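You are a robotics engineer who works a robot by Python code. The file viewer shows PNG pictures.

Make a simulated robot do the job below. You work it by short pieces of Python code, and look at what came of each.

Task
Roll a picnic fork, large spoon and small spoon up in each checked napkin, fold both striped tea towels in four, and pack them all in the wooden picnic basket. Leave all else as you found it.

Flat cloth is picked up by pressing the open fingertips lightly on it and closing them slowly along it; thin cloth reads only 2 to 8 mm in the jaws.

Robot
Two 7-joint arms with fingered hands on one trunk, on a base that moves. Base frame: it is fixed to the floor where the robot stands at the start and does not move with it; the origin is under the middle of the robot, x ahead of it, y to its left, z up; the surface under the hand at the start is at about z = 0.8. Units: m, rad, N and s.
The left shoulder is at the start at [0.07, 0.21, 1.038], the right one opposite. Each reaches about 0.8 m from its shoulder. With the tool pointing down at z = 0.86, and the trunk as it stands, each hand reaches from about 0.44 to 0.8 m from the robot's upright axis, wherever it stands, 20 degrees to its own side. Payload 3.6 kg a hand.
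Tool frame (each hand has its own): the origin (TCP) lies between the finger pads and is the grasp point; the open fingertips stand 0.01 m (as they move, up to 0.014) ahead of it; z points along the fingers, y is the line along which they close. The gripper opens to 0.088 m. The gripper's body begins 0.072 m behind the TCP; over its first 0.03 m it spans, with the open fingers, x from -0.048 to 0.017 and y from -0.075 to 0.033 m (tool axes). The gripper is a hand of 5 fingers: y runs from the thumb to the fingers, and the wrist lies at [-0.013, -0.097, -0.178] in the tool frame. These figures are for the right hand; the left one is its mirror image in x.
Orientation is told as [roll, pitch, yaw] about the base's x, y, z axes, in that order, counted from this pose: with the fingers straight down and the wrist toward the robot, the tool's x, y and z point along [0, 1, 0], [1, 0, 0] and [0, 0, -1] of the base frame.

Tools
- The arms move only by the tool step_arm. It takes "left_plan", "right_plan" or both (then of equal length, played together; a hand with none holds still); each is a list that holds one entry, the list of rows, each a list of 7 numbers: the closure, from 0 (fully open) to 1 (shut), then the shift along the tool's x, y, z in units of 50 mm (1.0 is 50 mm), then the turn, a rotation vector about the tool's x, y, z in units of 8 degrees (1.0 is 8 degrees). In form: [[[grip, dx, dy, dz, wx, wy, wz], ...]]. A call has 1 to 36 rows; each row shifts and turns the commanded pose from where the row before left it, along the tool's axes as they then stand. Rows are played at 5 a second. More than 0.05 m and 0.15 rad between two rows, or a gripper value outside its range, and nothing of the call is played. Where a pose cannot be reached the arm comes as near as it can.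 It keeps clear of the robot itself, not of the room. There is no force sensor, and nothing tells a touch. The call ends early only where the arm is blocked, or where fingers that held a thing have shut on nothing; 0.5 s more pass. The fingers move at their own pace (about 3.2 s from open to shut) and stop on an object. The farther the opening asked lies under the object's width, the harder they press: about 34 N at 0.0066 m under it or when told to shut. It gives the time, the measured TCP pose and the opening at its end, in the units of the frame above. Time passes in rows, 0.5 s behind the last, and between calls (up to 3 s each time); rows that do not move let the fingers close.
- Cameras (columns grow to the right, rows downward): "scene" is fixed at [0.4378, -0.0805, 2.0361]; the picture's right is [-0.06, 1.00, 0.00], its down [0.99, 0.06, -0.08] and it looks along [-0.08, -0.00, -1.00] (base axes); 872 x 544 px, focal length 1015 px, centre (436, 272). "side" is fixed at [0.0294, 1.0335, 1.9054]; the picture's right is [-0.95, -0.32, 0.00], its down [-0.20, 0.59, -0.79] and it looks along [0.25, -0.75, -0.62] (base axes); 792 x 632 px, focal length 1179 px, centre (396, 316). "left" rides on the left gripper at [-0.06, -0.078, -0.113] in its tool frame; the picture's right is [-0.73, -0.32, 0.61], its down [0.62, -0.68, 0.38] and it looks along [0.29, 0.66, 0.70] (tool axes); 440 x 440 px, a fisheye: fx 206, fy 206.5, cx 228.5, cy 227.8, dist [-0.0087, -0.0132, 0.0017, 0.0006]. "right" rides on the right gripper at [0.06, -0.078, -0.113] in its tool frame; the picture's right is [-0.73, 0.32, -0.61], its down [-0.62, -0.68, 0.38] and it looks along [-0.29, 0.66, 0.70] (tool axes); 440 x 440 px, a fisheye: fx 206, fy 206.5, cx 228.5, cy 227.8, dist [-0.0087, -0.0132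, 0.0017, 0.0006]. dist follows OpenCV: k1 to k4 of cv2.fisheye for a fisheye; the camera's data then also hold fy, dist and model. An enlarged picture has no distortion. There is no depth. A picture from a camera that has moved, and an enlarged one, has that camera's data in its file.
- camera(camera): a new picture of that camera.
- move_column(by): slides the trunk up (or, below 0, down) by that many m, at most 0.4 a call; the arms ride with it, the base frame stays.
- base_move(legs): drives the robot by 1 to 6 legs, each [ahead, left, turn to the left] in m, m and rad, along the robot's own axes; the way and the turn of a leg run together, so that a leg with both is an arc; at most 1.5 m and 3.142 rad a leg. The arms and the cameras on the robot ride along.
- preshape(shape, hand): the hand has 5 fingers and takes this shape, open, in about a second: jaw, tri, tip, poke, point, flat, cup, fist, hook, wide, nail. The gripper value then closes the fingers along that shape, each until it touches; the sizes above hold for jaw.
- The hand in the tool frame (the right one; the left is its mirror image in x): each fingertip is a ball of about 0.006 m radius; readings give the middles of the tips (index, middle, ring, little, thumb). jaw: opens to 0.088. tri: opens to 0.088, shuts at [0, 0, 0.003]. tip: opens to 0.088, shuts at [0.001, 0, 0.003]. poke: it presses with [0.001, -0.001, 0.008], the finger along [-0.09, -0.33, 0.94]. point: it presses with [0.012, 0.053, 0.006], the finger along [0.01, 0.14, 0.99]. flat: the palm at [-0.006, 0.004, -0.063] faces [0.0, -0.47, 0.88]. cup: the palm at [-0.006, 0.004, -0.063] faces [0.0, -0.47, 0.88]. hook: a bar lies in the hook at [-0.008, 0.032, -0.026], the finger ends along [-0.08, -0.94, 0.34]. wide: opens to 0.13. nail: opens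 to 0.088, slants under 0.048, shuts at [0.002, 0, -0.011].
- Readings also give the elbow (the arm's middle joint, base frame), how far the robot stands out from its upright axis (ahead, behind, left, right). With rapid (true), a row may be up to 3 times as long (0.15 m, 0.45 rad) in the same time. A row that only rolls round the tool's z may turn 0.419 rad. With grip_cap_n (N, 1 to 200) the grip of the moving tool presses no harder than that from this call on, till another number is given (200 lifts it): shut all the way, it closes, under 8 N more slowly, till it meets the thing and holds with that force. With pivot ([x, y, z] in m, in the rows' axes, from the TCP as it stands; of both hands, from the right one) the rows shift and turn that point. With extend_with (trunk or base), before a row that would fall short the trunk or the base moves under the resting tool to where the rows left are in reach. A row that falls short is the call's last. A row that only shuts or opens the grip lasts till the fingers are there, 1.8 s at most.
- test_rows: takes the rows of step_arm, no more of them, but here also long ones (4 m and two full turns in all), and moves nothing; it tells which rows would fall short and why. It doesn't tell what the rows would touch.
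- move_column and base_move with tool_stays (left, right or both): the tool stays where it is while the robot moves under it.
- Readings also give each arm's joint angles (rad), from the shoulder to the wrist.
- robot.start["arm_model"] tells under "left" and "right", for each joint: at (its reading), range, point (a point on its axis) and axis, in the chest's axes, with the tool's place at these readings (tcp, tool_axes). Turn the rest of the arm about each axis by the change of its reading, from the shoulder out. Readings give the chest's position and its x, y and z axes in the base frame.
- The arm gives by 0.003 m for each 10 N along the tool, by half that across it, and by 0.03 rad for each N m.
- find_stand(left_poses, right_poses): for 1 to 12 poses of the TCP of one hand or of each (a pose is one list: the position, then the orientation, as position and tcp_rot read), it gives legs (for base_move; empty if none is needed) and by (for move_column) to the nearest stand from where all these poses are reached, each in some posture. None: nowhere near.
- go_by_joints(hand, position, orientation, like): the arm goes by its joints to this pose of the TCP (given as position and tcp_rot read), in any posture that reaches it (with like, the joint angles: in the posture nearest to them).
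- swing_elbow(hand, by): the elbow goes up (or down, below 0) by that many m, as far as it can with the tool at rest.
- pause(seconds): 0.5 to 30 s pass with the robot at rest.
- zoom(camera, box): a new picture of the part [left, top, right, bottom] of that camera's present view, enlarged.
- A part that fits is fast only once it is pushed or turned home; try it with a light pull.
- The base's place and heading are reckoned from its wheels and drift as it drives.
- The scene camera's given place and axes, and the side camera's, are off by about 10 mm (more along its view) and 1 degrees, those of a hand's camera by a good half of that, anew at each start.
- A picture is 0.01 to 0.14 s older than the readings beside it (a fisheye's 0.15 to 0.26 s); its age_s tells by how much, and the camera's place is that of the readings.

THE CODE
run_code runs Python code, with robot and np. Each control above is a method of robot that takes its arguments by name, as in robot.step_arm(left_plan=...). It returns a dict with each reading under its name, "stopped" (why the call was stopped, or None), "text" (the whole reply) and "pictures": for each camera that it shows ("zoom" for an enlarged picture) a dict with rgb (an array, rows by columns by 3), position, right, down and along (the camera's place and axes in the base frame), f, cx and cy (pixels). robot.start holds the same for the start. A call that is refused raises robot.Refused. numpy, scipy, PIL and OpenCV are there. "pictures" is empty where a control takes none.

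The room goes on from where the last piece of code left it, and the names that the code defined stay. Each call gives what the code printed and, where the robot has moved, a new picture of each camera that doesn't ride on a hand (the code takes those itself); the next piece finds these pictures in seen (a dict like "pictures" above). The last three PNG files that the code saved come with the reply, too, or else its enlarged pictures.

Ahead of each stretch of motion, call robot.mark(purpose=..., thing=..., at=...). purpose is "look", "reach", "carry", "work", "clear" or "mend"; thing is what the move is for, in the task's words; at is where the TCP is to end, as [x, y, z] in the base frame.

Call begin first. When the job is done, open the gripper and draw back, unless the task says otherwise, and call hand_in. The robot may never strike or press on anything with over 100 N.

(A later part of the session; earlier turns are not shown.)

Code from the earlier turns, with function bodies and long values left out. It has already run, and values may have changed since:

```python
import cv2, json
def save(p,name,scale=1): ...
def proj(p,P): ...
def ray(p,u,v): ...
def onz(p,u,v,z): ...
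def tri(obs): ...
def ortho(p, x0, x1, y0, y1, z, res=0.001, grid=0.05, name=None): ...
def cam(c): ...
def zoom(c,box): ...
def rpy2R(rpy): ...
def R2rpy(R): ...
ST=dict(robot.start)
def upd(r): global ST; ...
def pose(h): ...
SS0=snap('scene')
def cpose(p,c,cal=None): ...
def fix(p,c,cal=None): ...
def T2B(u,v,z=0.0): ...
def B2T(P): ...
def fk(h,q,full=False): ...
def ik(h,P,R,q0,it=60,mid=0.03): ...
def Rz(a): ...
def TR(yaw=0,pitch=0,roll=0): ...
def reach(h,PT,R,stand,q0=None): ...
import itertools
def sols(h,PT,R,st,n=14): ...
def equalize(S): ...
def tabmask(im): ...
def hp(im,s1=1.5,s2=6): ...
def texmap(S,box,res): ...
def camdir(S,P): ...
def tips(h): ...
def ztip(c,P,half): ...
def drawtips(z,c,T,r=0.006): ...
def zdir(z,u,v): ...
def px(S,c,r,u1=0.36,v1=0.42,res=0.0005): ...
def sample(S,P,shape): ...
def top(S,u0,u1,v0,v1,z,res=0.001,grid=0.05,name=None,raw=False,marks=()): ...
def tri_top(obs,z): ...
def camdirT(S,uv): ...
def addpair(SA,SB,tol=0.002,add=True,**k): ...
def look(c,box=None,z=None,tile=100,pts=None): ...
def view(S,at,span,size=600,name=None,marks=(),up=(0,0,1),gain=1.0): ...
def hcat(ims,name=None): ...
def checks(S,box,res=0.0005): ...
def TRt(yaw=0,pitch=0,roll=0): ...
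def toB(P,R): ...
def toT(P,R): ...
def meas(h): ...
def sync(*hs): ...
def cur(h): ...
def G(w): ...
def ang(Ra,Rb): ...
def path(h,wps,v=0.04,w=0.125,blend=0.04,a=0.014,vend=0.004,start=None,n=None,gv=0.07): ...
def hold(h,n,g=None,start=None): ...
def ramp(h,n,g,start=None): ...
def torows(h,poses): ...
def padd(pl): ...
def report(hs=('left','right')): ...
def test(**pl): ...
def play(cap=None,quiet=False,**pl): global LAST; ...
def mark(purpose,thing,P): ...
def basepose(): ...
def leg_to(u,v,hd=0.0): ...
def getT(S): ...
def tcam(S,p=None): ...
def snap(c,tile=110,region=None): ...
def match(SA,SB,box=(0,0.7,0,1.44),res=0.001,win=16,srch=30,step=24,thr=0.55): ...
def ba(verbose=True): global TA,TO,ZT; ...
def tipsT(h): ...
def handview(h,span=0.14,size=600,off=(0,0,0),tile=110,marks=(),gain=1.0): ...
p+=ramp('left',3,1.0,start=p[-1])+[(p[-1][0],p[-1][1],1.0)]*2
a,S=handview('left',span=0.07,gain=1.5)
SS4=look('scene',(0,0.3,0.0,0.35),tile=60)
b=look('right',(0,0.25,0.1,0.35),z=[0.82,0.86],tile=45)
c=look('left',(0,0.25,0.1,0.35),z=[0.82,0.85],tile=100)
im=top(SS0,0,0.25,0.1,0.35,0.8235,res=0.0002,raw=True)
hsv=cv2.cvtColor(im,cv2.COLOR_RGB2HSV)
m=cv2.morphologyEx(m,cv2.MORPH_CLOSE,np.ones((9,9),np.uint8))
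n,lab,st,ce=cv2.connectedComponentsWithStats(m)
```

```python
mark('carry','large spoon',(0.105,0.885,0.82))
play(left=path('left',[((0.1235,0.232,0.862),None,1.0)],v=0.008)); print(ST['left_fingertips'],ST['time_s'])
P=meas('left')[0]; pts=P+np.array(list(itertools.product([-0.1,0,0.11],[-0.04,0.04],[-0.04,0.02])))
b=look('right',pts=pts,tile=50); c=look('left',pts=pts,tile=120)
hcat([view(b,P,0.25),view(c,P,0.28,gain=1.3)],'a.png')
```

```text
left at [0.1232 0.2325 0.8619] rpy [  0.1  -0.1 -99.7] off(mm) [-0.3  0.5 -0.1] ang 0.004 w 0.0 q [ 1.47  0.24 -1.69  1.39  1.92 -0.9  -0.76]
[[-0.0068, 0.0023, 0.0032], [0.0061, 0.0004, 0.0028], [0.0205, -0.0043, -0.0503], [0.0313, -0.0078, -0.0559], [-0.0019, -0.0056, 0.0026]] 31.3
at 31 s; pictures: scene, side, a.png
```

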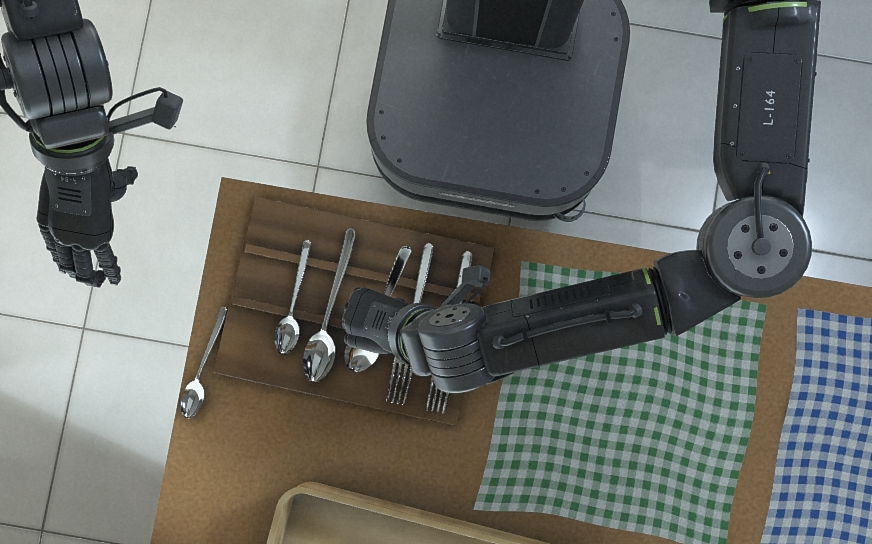

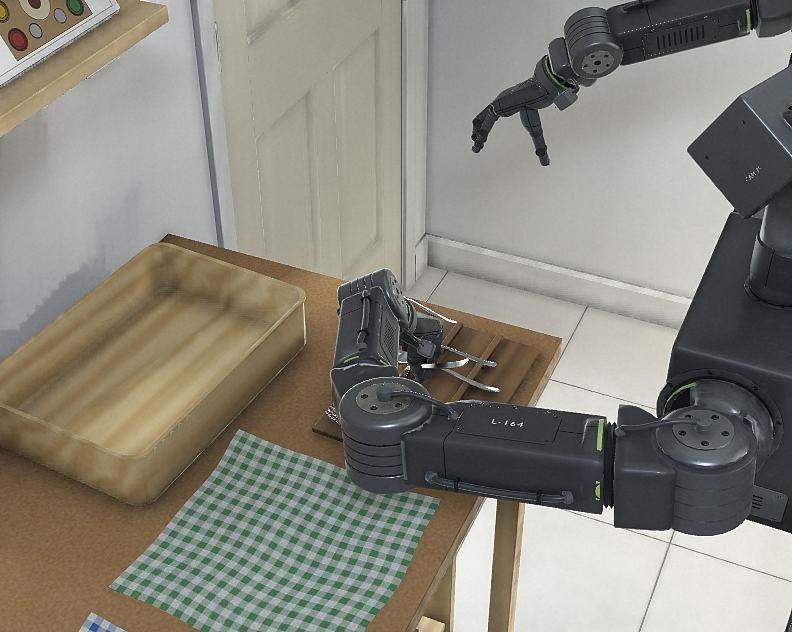

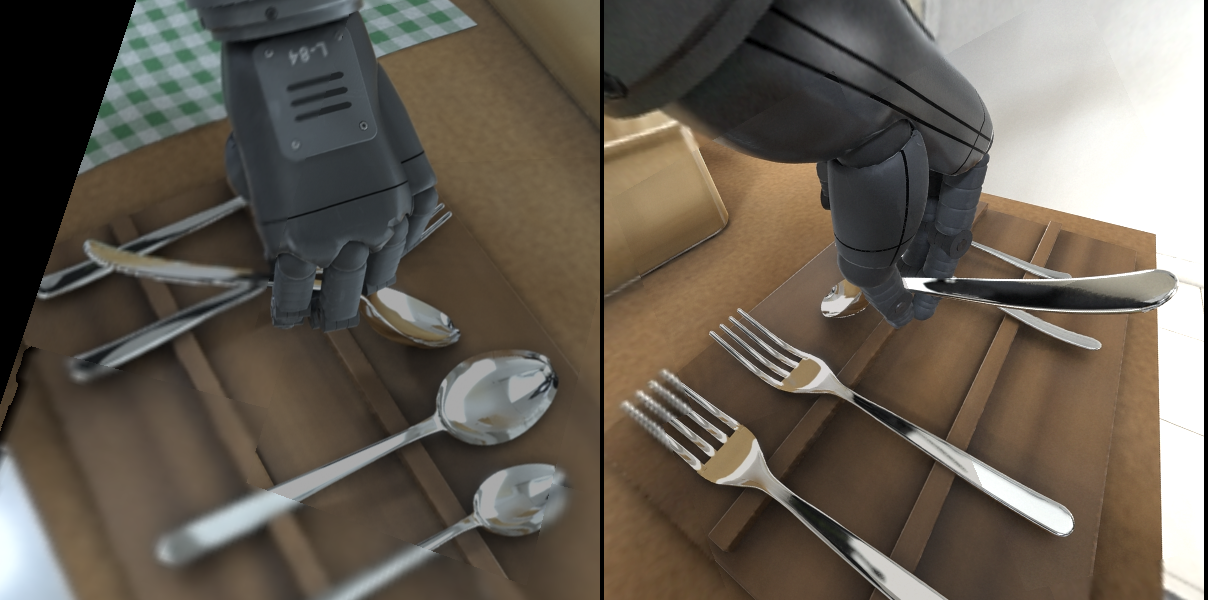

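```python
mark('mend','large spoon',(0.105,0.233,0.823))
p=path('left',[((0.105,0.234,0.824),None,1.0)],v=0.01)
p+=ramp('left',4,G(0.026),start=p[-1])+[(p[-1][0],p[-1][1],G(0.026))]
play(left=p,cap=4); print(ST['left_fingertips'])
SS4=look('scene',(0,0.3,0.1,0.35),tile=60); b=look('right',(0,0.25,0.14,0.32),z=[0.82,0.86],tile=45); c=look('left',(0,0.25,0.14,0.32),z=[0.82,0.85],tile=100)
hcat([top(S,-0.01,0.24,0.14,0.32,0.8265,res=0.0004,grid=0.02) for S in(SS4,b,c)],'a.png')
```

```text
left at [0.1047 0.2341 0.8239] rpy [  0.1  -0.1 -99.7] off(mm) [-0.3  0.1 -0.1] ang 0.004 w 0.0274 q [ 1.4   0.25 -1.72  1.44  1.85 -0.82 -0.73]
[[-0.0069, 0.0195, 0.0036], [0.0073, 0.0188, 0.0027], [0.0211, -0.0052, -0.0469], [0.0312, -0.0067, -0.0526], [-0.0002, -0.02, 0.0023]]
at 34 s; pictures: scene, side, a.png
```

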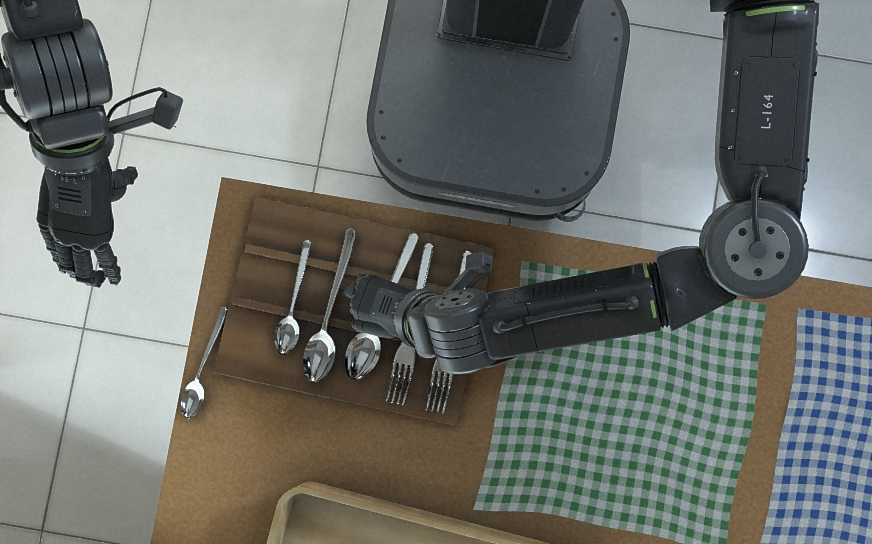

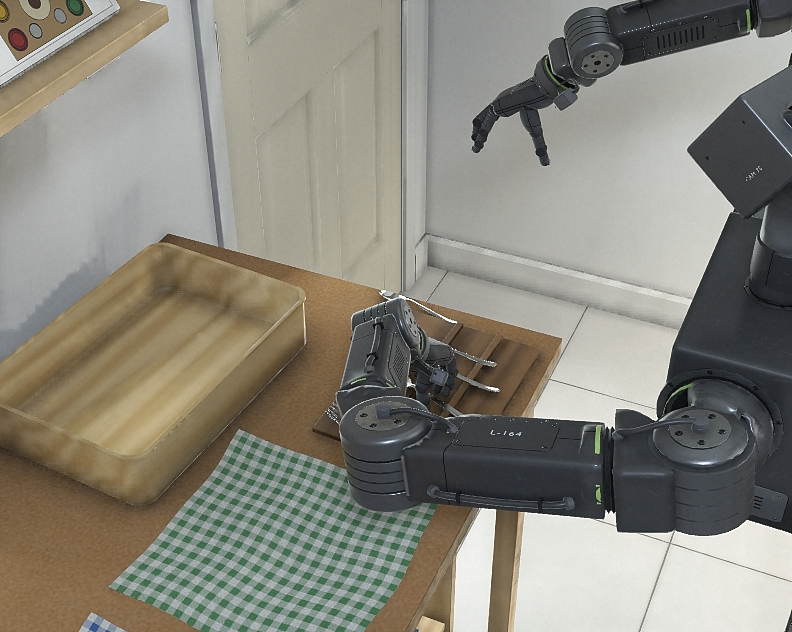

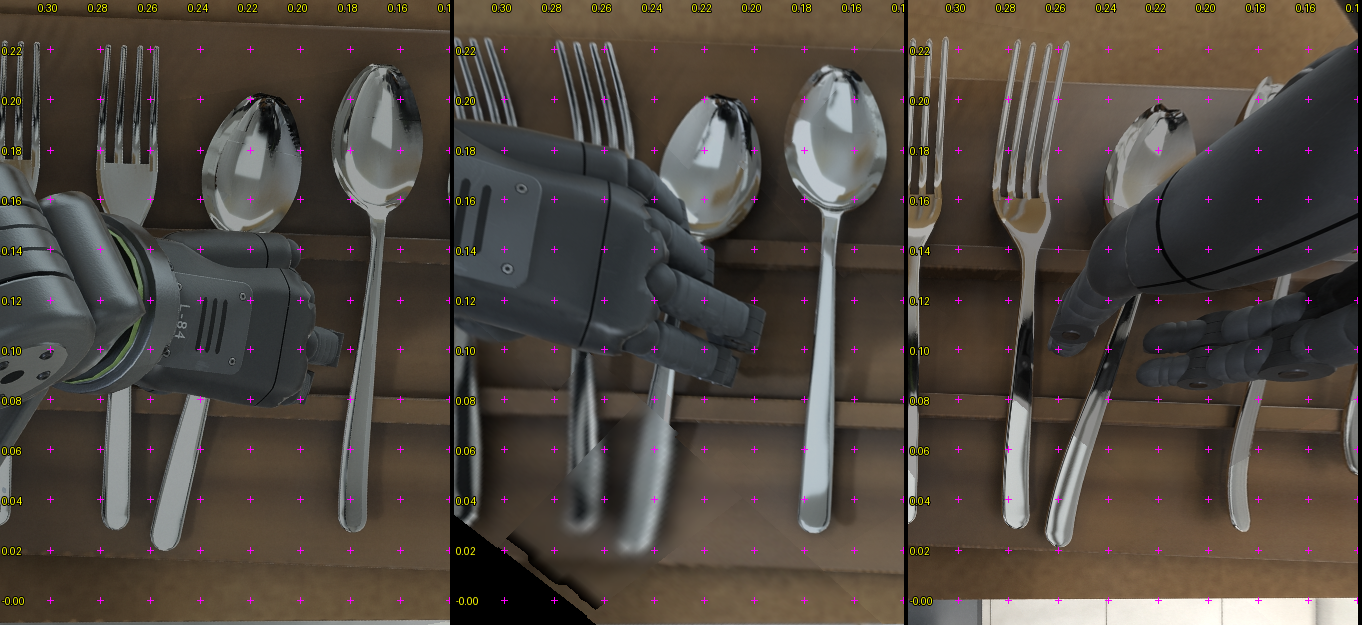

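```python
mark('mend','large spoon',(0.158,0.2225,0.8215))
R=TRt(-102)
p=path('left',[((0.108,0.233,0.845),None,G(0.036)),((0.1575,0.2225,0.848),R,G(0.043)),((0.1575,0.2225,0.8222),R,G(0.043),0.008)],v=0.02,blend=0.012)
test(left=p); play(left=p,cap=7); print(ST['left_fingertips'])
a,S=handview('left',span=0.12,gain=1.4); b=look('right',(0,0.25,0.15,0.3),z=[0.82,0.86],tile=45)
hcat([a,view(b,(0.14,0.22,0.83),0.2)],'a.png')
```

```text
test n=8: every row is in reach
left fingertips at the last pose, as now bent (base frame): [[0.4, -0.169, 0.819], [0.413, -0.173, 0.819], [0.434, -0.154, 0.869], [0.444, -0.156, 0.874], [0.419, -0.134, 0.82]]
left at [0.1572 0.2222 0.8255] rpy [  -0.1   -0.3 -102.1] off(mm) [-0.3 -0.3  3.3] ang 0.005 w 0.0426 q [ 1.36  0.1  -1.63  1.08  1.97 -0.98 -1.  ]
[[-0.0068, 0.0275, 0.0029], [0.0069, 0.0281, 0.0034], [0.0211, -0.0052, -0.0469], [0.0312, -0.0067, -0.0526], [0.0, -0.0279, 0.0017]]
at 37 s; pictures: scene, side, a.png
```

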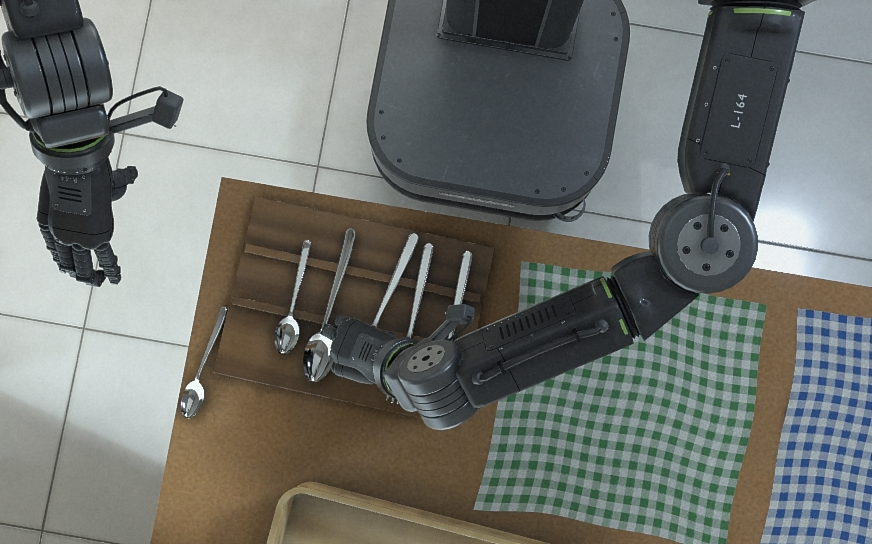

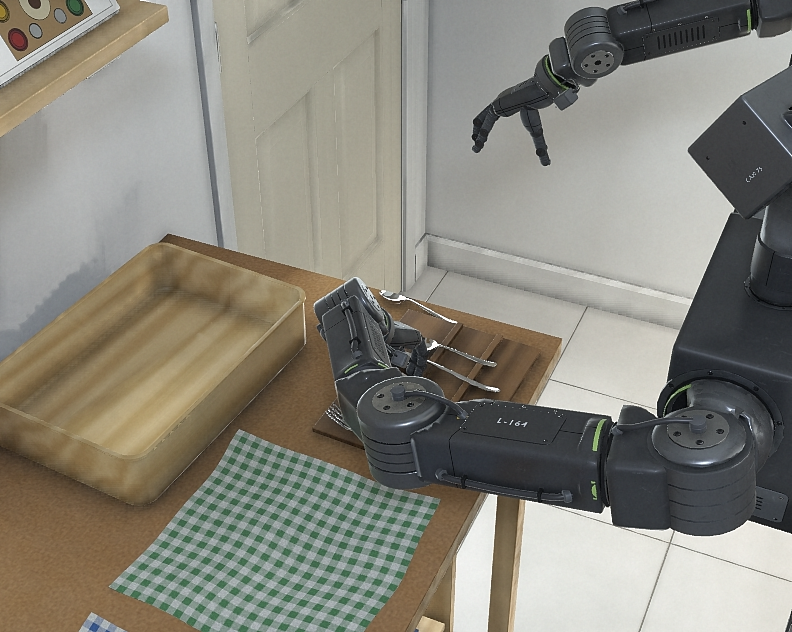

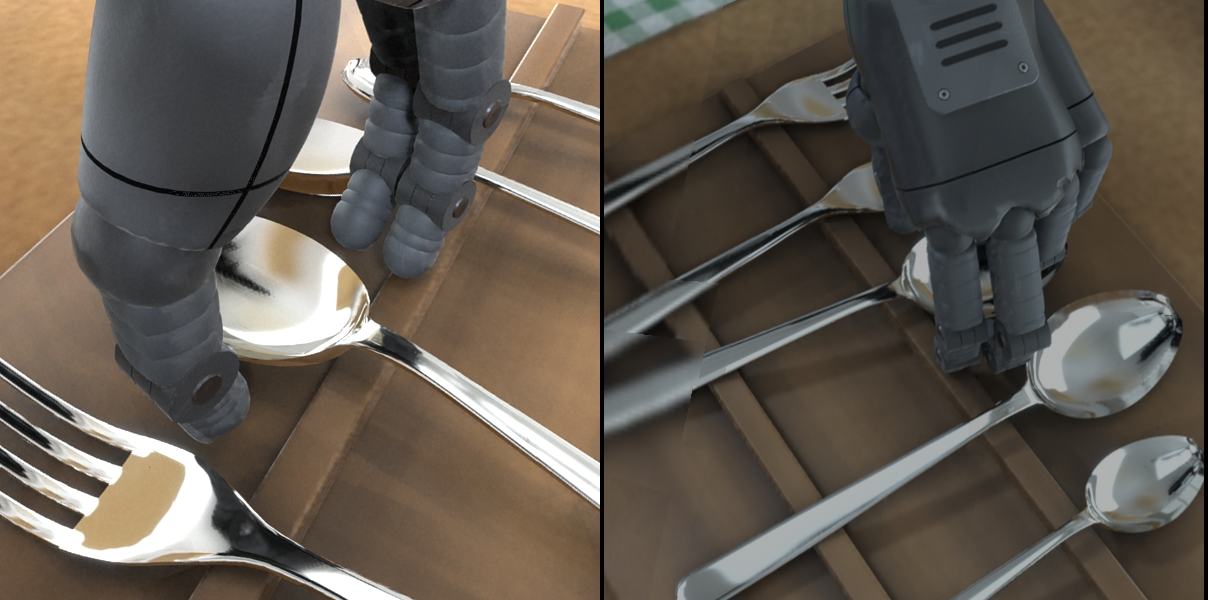

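```python
R=TRt(-100)
p=path('left',[((0.158,0.2225,0.8275),None,None),((0.1645,0.2212,0.8275),R,None),((0.1645,0.2212,0.8225),R,None)],v=0.005,blend=0.003)
p+=ramp('left',3,G(0.026),start=p[-1])+[(p[-1][0],p[-1][1],1.0)]*2
play(left=p,cap=7); print(ST['left_fingertips'],ST['time_s'])
a,S=handview('left',span=0.12,gain=1.4); b=look('right',(0,0.25,0.15,0.3),z=[0.82,0.86],tile=45)
hcat([a,view(b,(0.14,0.22,0.83),0.2)],'a.png')
```

```text
left at [0.1644 0.2215 0.8226] rpy [   0.1    0.  -100.2] off(mm) [-0.1  0.3  0.1] ang 0.004 w 0.0216 q [ 1.38  0.09 -1.66  1.06  2.   -0.95 -0.99]
[[-0.0064, 0.0156, 0.0023], [0.008, 0.0156, 0.0012], [0.0209, -0.005, -0.0519], [0.031, -0.0058, -0.0559], [-0.001, -0.0124, 0.0006]] 40.0
at 40 s; pictures: scene, side, a.png
```

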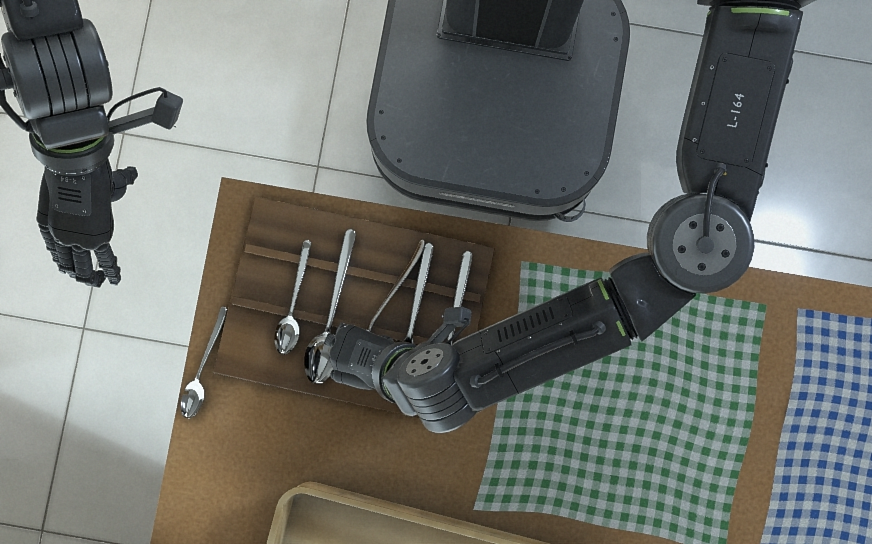

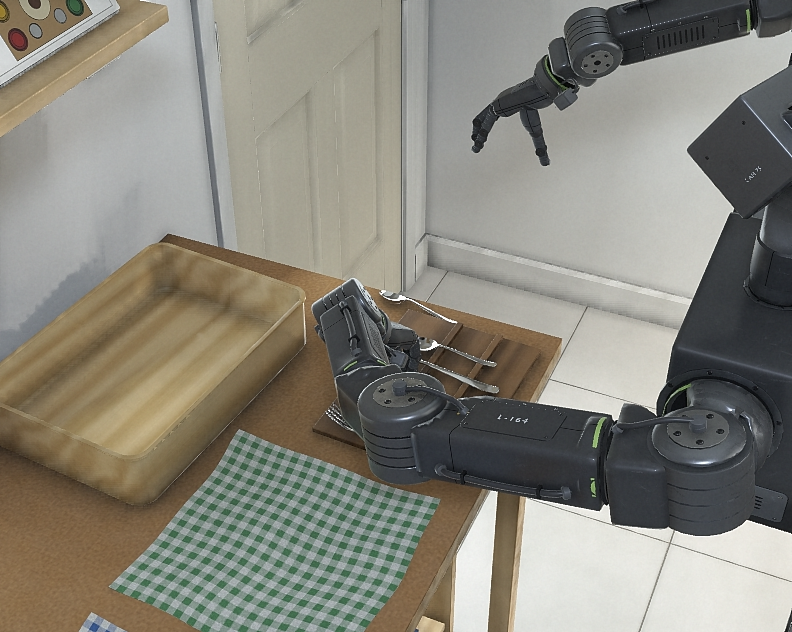

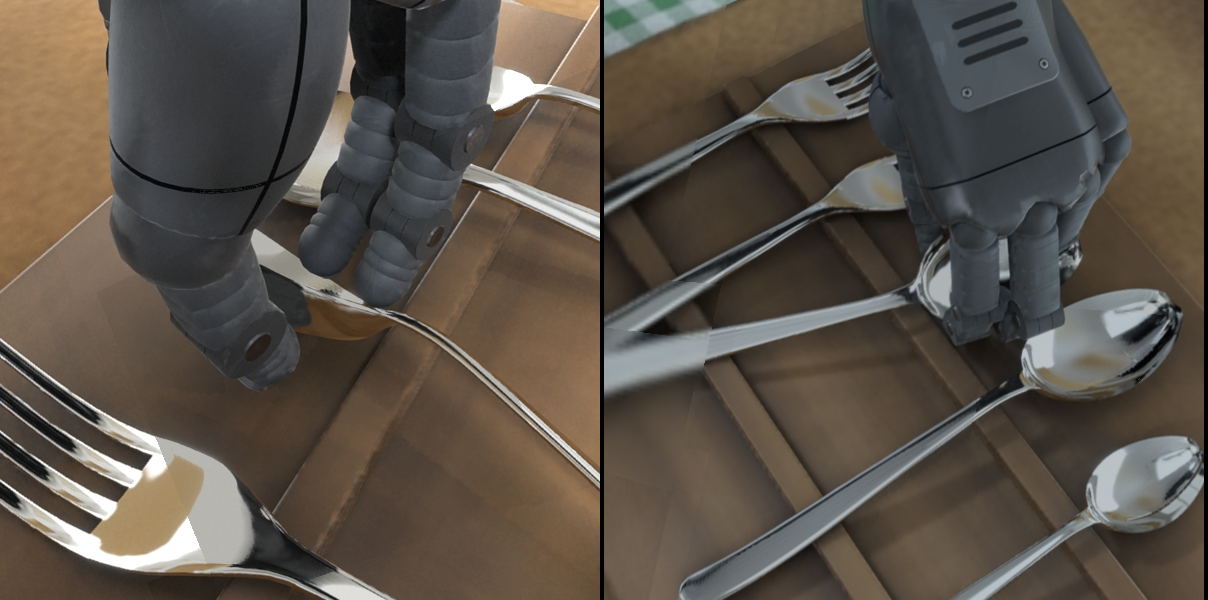

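```python
play(left=hold('left',1,1.0),cap=12); print(ST['left_fingertips'],ST['time_s'])
a,S=handview('left',span=0.12,gain=1.4); b=look('right',(0,0.25,0.15,0.3),z=[0.82,0.86],tile=45)
hcat([a,view(b,(0.14,0.22,0.83),0.2)],'a.png')
```

```text
left at [0.1643 0.2214 0.8226] rpy [   0.    -0.1 -100.2] off(mm) [-0.2  0.2  0.1] ang 0.004 w 0.0157 q [ 1.38  0.09 -1.66  1.06  2.   -0.95 -0.99]
[[-0.008, 0.0128, 0.0031], [0.0077, 0.0108, 0.0018], [0.0208, -0.0052, -0.054], [0.0314, -0.0054, -0.0577], [-0.0014, -0.0082, 0.0009]] 40.9
at 41 s; pictures: scene, side, a.png
```

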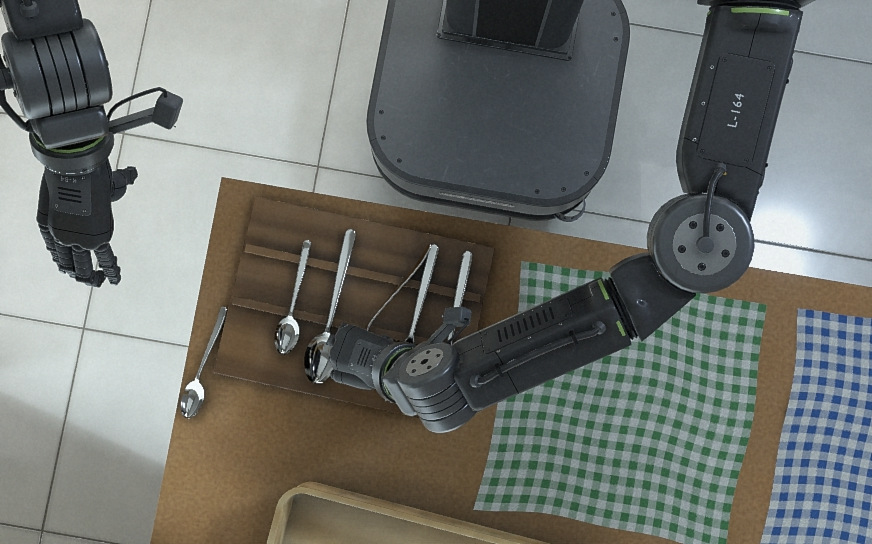

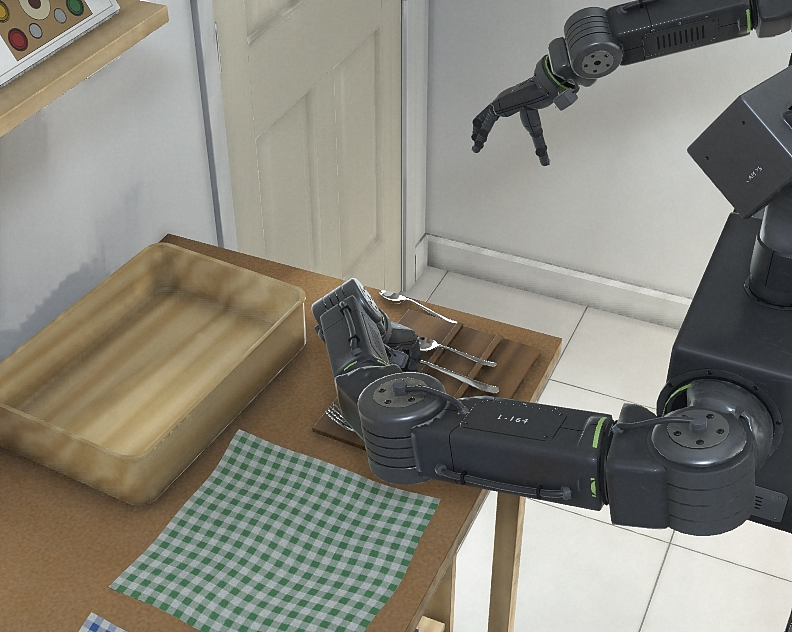

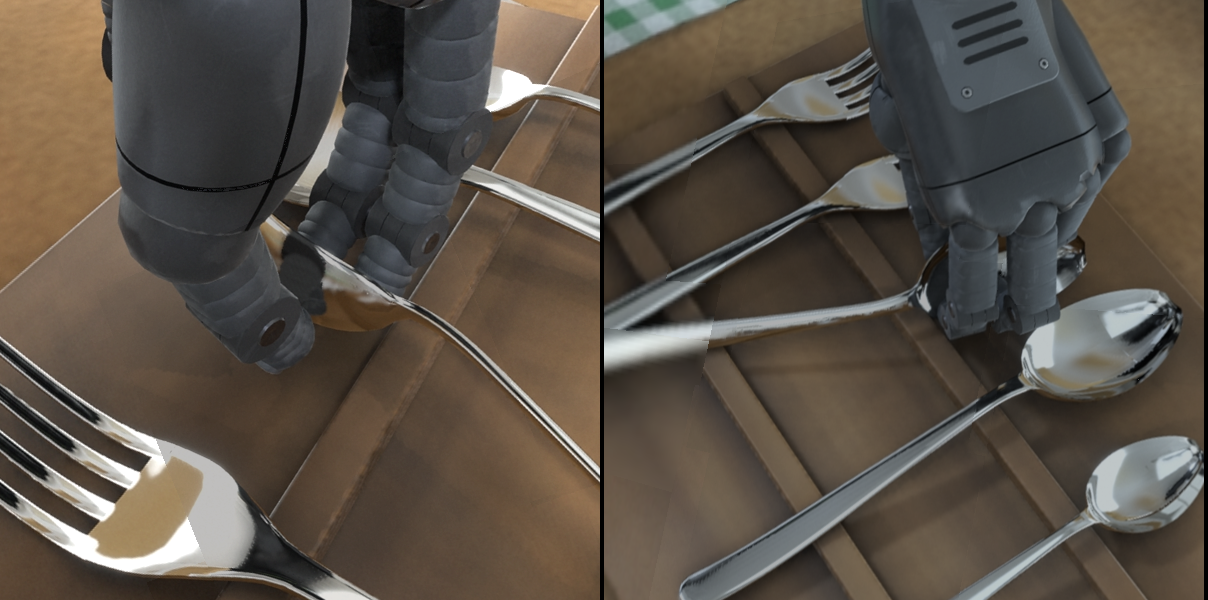

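```python
mark('carry','large spoon',(0.105,0.925,0.825))
play(left=path('left',[((0.162,0.228,0.872),None,1.0)],v=0.012)); print(ST['left_fingertips'],ST['time_s'])
P=meas('left')[0]; pts=P+np.array(list(itertools.product([-0.15,-0.05,0.06],[-0.04,0.07],[-0.05,0.02])))
b=look('right',pts=pts,tile=50); c=look('left',pts=pts,tile=120)
hcat([view(b,P-[0.04,0,0],0.25),view(c,P-[0.04,0,0],0.28,gain=1.3)],'a.png')
```

```text
left at [0.1618 0.2285 0.872 ] rpy [   0.     0.  -100.2] off(mm) [-0.2  0.5  0. ] ang 0.003 w 0.009 q [ 1.46  0.15 -1.63  1.16  1.99 -1.   -0.9 ]
[[-0.0061, 0.0083, 0.0011], [0.0081, 0.008, 0.0011], [0.022, -0.0038, -0.0555], [0.0308, -0.005, -0.0585], [-0.001, -0.0052, 0.0001]] 42.7
at 43 s; pictures: scene, side, a.png
```

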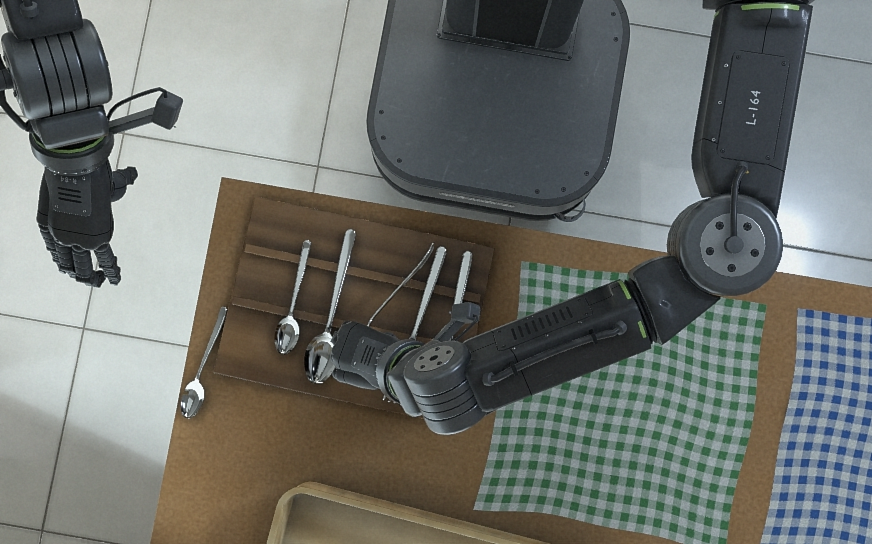

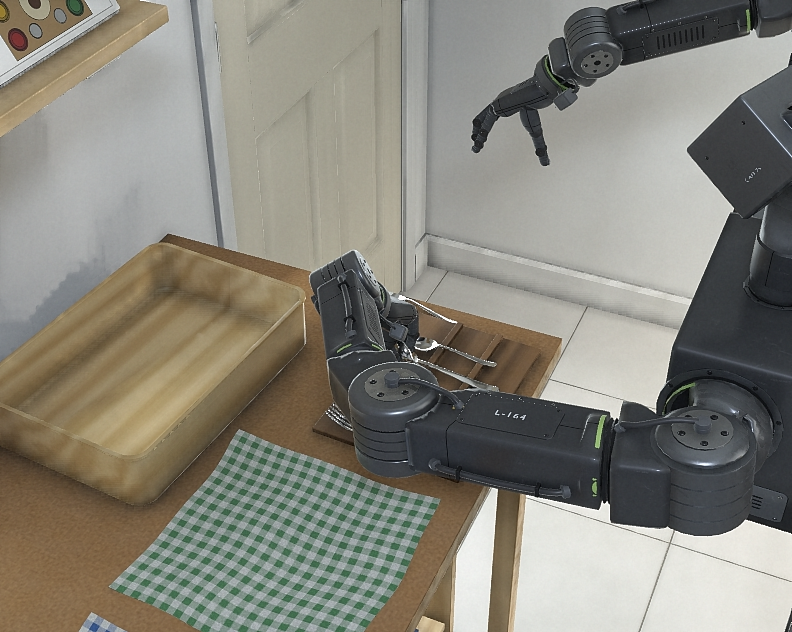

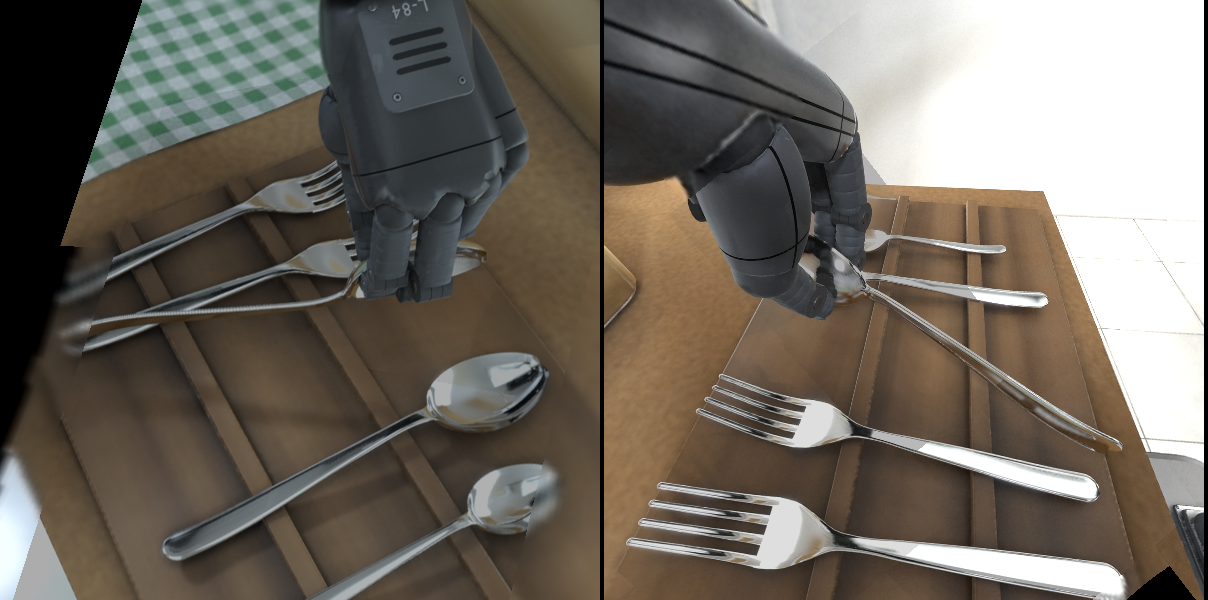

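```python
mark('carry','large spoon',(0.105,0.59,0.82))
R=TRt(12,-8)
p=path('left',[((0.17,0.27,0.88),TRt(-90),1.0),((0.135,0.56,0.865),TRt(0,-5),1.0),((0.108,0.59,0.85),R,1.0),((0.108,0.59,0.824),R,1.0,0.015)],v=0.04)
r=test(left=p)
if 'every row' in r['text']:
    play(left=p,cap=6); print(ST['left_fingertips'],ST['time_s'])
    P=meas('left')[0]; pts=P+np.array(list(itertools.product([-0.05,0.05],[-0.17,-0.05,0.06],[-0.02,0.02])))
    c=look('left',pts=pts,tile=120); s=look('scene',(0,0.25,0.38,0.7))
    hcat([top(s,0,0.25,0.38,0.7,0.815,res=0.0005),view(c,P-[0,0.04,0],0.28,gain=1.1)],'a.png')
```

```text
test n=20: every row is in reach
left fingertips at the last pose, as now bent (base frame): [[0.413, 0.213, 0.822], [0.412, 0.227, 0.822], [0.392, 0.239, 0.877], [0.388, 0.248, 0.881], [0.4, 0.216, 0.821]]
left at [0.1077 0.5901 0.8237] rpy [-0.1 -7.8 12. ] off(mm) [-0.3  0.1 -0.3] ang 0.004 w 0.0067 q [ 1.43  1.19 -1.92  2.24  0.37 -1.17  1.65]
[[-0.0078, 0.0077, 0.0029], [0.0078, 0.0079, 0.0022], [0.022, -0.0038, -0.0555], [0.0308, -0.005, -0.0585], [-0.0009, -0.0064, 0.001]] 48.1
at 48 s; pictures: scene, side, a.png
```

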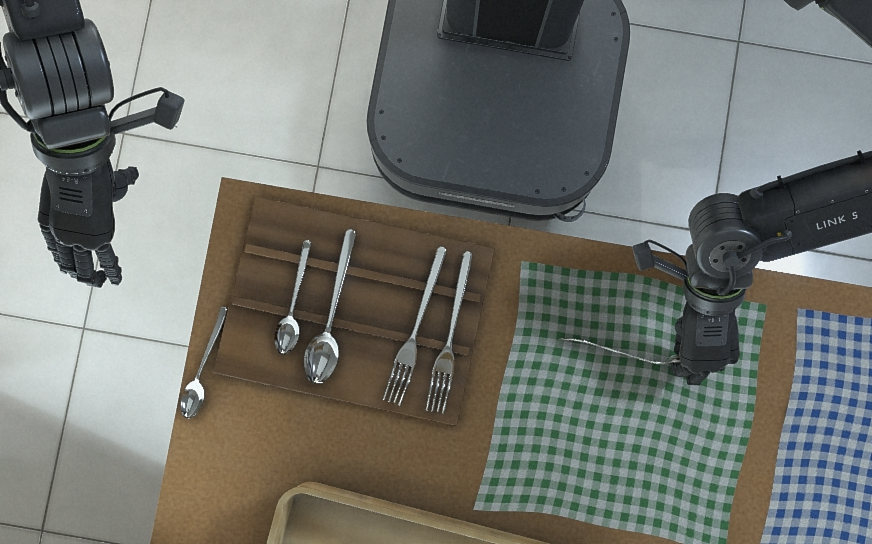

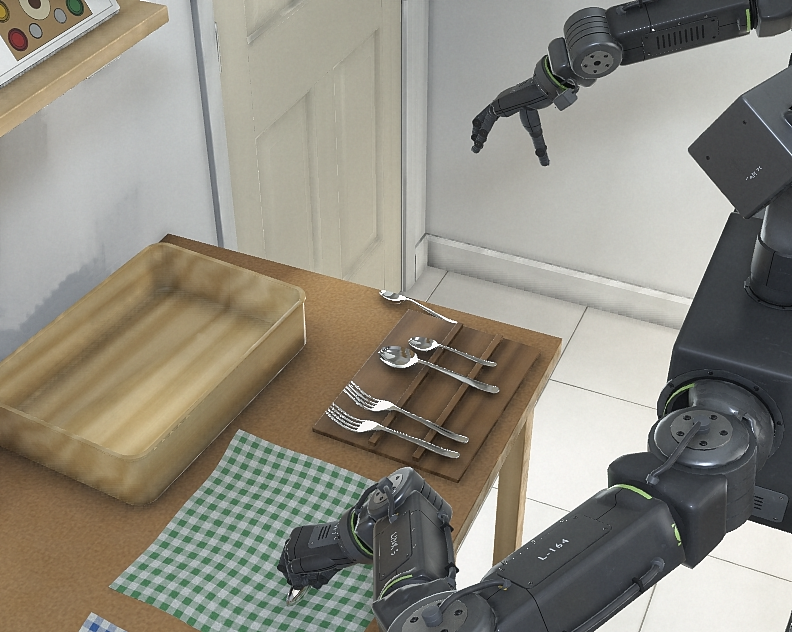

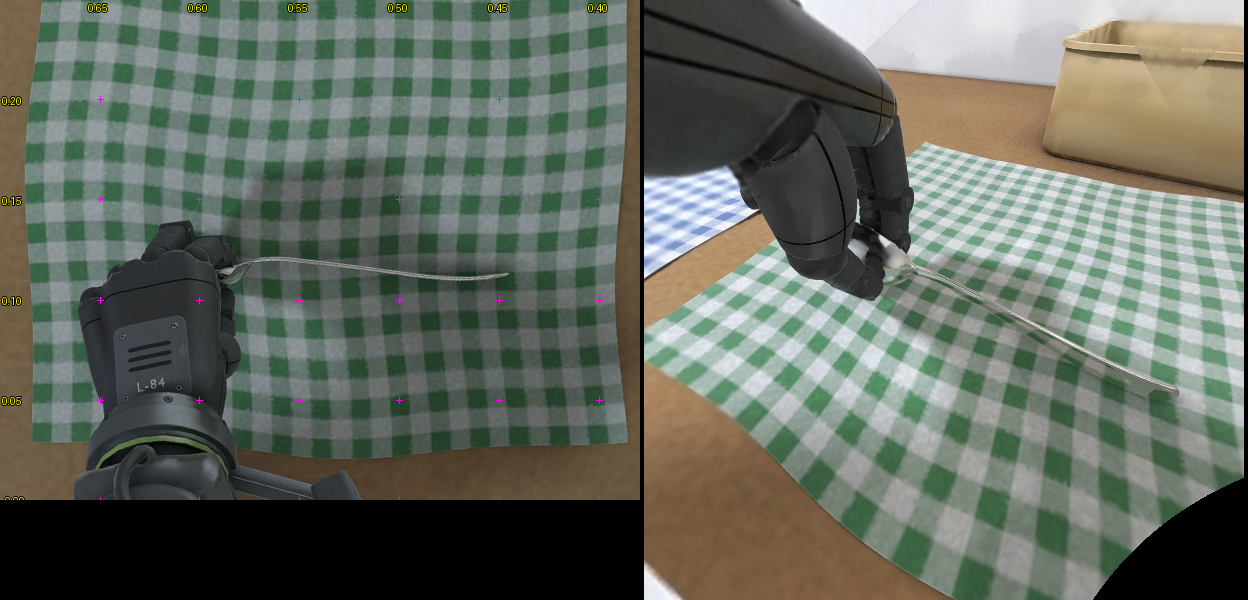

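```python
p=path('left',[((0.116,0.59,0.8185),TRt(12,-20),1.0)],v=0.006)
play(left=p,quiet=True)
mark('clear','large spoon',(0.095,0.585,0.875))
p=path('left',[((0.106,0.59,0.8195),None,G(0.03),0.004),((0.095,0.588,0.835),None,G(0.04),0.01),((0.10,0.56,0.885),TRt(-5,-5),G(0.04))],v=0.03,blend=0.008)
play(left=p)
c=look('left',(0,0.25,0.38,0.7),tile=110); s=look('scene',(0,0.25,0.0,0.7),tile=70)
hcat([top(s,0,0.25,0.08,0.7,0.815,res=0.0005),view(c,(0.1,0.54,0.81),0.28,500)],'a.png')
```

```text
left at [0.0997 0.5602 0.8844] rpy [-0.1 -4.9 -5.1] off(mm) [-0.3  0.2 -0.6] ang 0.003 w 0.0398 q [ 1.61  1.25 -1.88  2.32  0.68 -1.03  1.26]
at 52 s; pictures: scene, side, a.png
```

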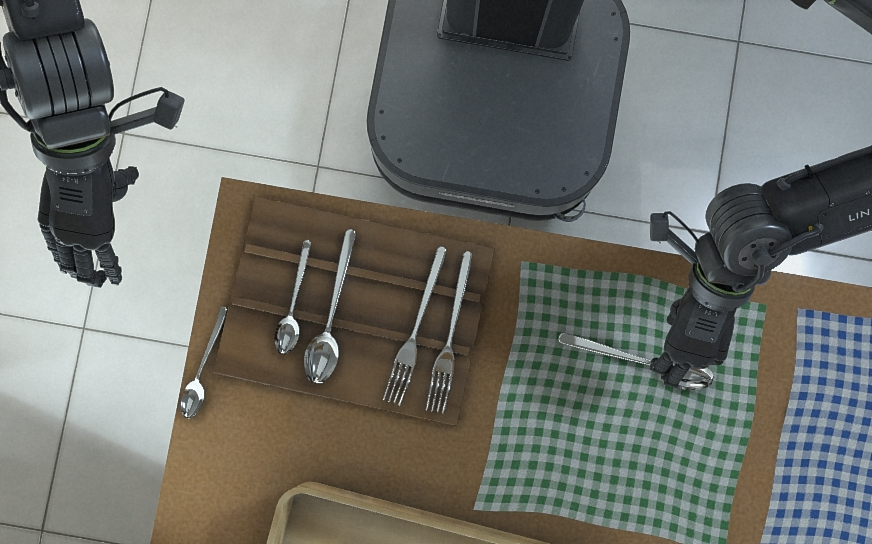

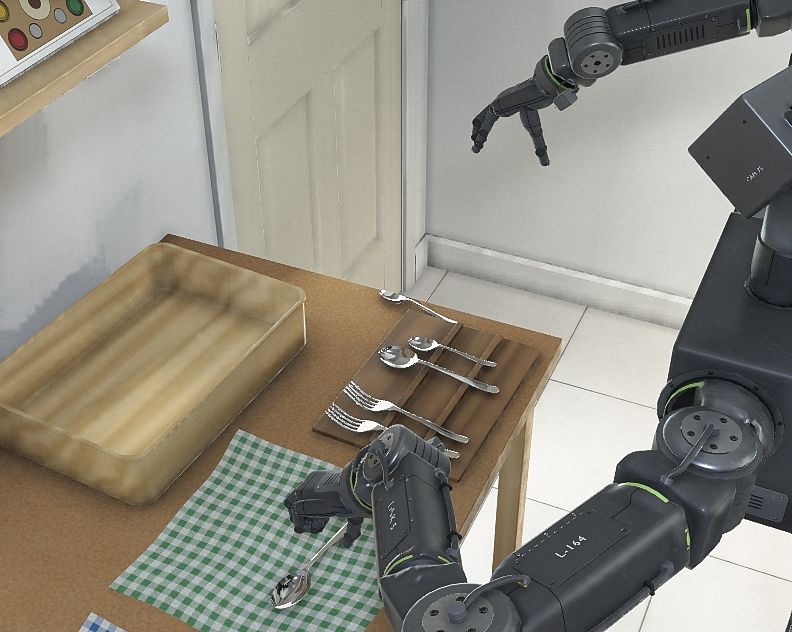

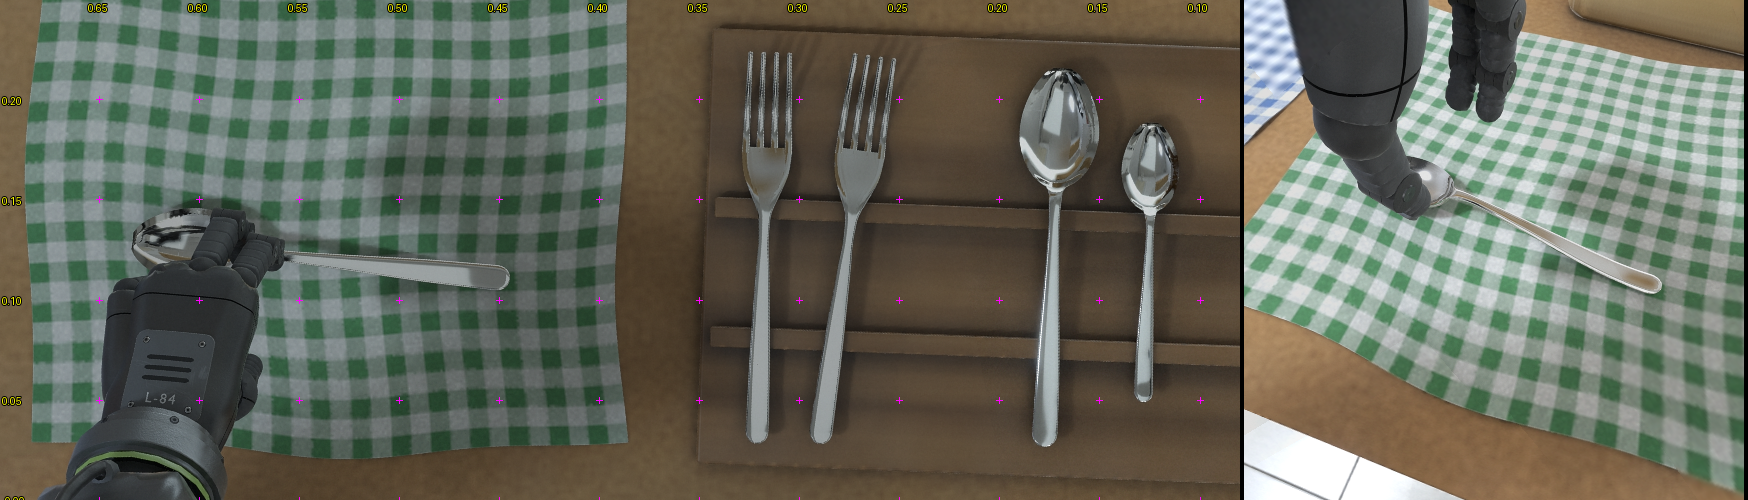

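```python
def tipat(C,R,d=0.003): return np.array(C,float)-d*R[:,2]
R=TRt(-92,-20); Pg=tipat((0.1745,0.1745,0.8247),R)
mark('reach','large spoon',Pg)
p=path('left',[((0.15,0.25,0.89),TRt(-80,-15),G(0.037)),(Pg+[0,0.002,0.035],R,G(0.037)),(Pg,R,G(0.037),0.01)],v=0.04,blend=0.025)
r=test(left=p)
if 'every row' in r['text']:
    play(left=p,cap=8); print(ST['left_fingertips'])
    a,S=handview('left',span=0.12,gain=1.3); b=look('right',(0,0.25,0.1,0.3),z=[0.82,0.86],tile=45)
    hcat([a,view(b,(0.15,0.17,0.83),0.2)],'a.png')
```

```text
test n=18: every row is in reach
left fingertips at the last pose, as now bent (base frame): [[0.414, -0.226, 0.833], [0.428, -0.228, 0.834], [0.448, -0.183, 0.87], [0.458, -0.182, 0.874], [0.428, -0.177, 0.816]]
left at [0.1741 0.1758 0.8279] rpy [  0.1 -20.3 -92. ] off(mm) [-0.4  0.3  0.4] ang 0.005 w 0.0375 q [ 1.22  0.11 -1.52  1.03  2.15 -0.74 -1.14]
[[-0.0065, 0.0251, 0.0045], [0.0071, 0.0256, 0.0029], [0.021, -0.0057, -0.0477], [0.0311, -0.0068, -0.052], [0.0, -0.0247, 0.0025]]
at 57 s; pictures: scene, side, a.png
```

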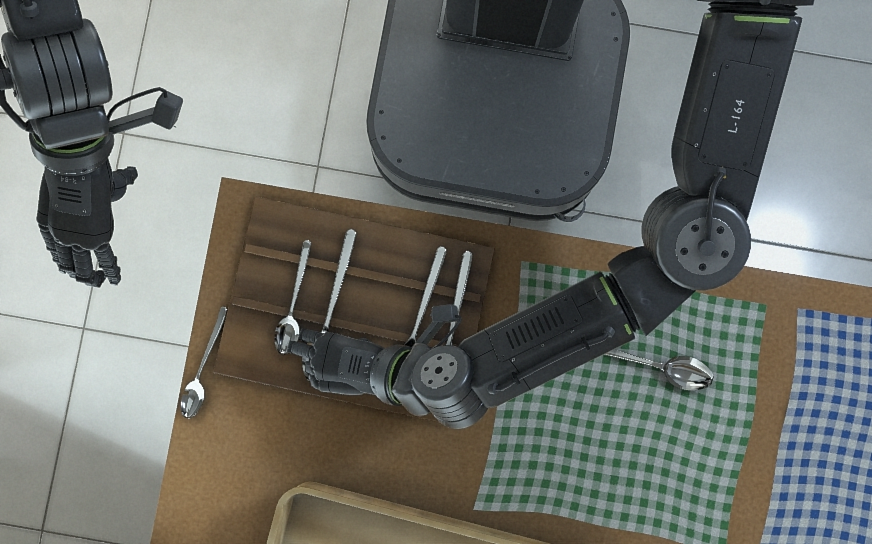

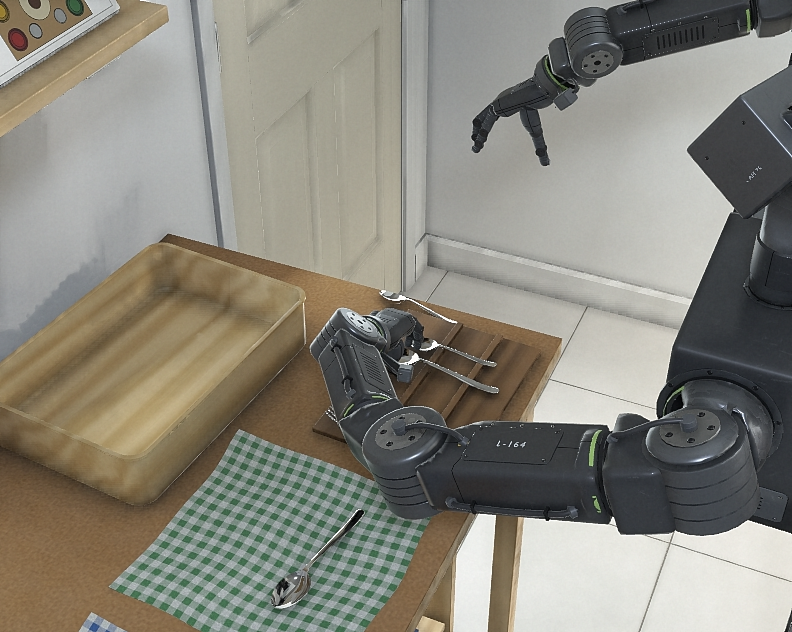

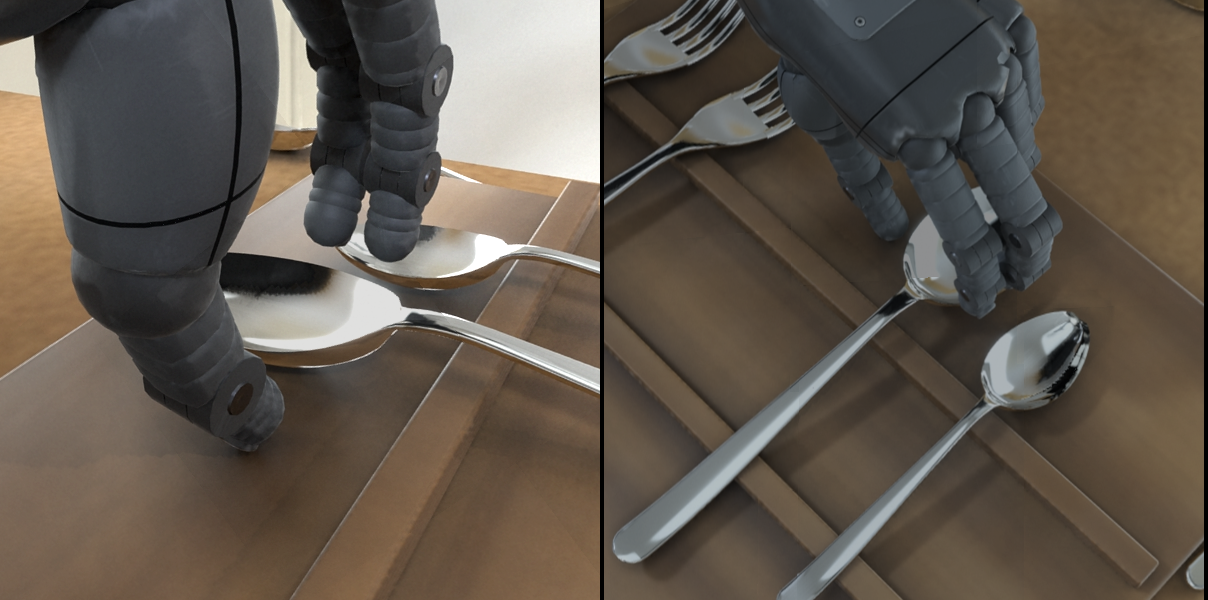

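```python
play(left=hold('left',2,1.0),cap=8); print(ST['left_fingertips'],ST['time_s'])
a,S=handview('left',span=0.12,gain=1.3); b=look('right',(0,0.25,0.1,0.3),z=[0.82,0.86],tile=45)
hcat([a,view(b,(0.15,0.17,0.83),0.2)],'a.png')
```

```text
left at [0.174  0.1759 0.828 ] rpy [  0.1 -20.3 -92. ] off(mm) [-0.5  0.4  0.5] ang 0.005 w 0.0 q [ 1.22  0.11 -1.52  1.03  2.15 -0.74 -1.14]
[[-0.0071, 0.0017, 0.0023], [0.0071, 0.0046, 0.0017], [0.0208, -0.0063, -0.052], [0.0303, -0.0069, -0.0572], [0.0013, -0.0082, 0.0029]] 59.5
at 60 s; pictures: scene, side, a.png
```

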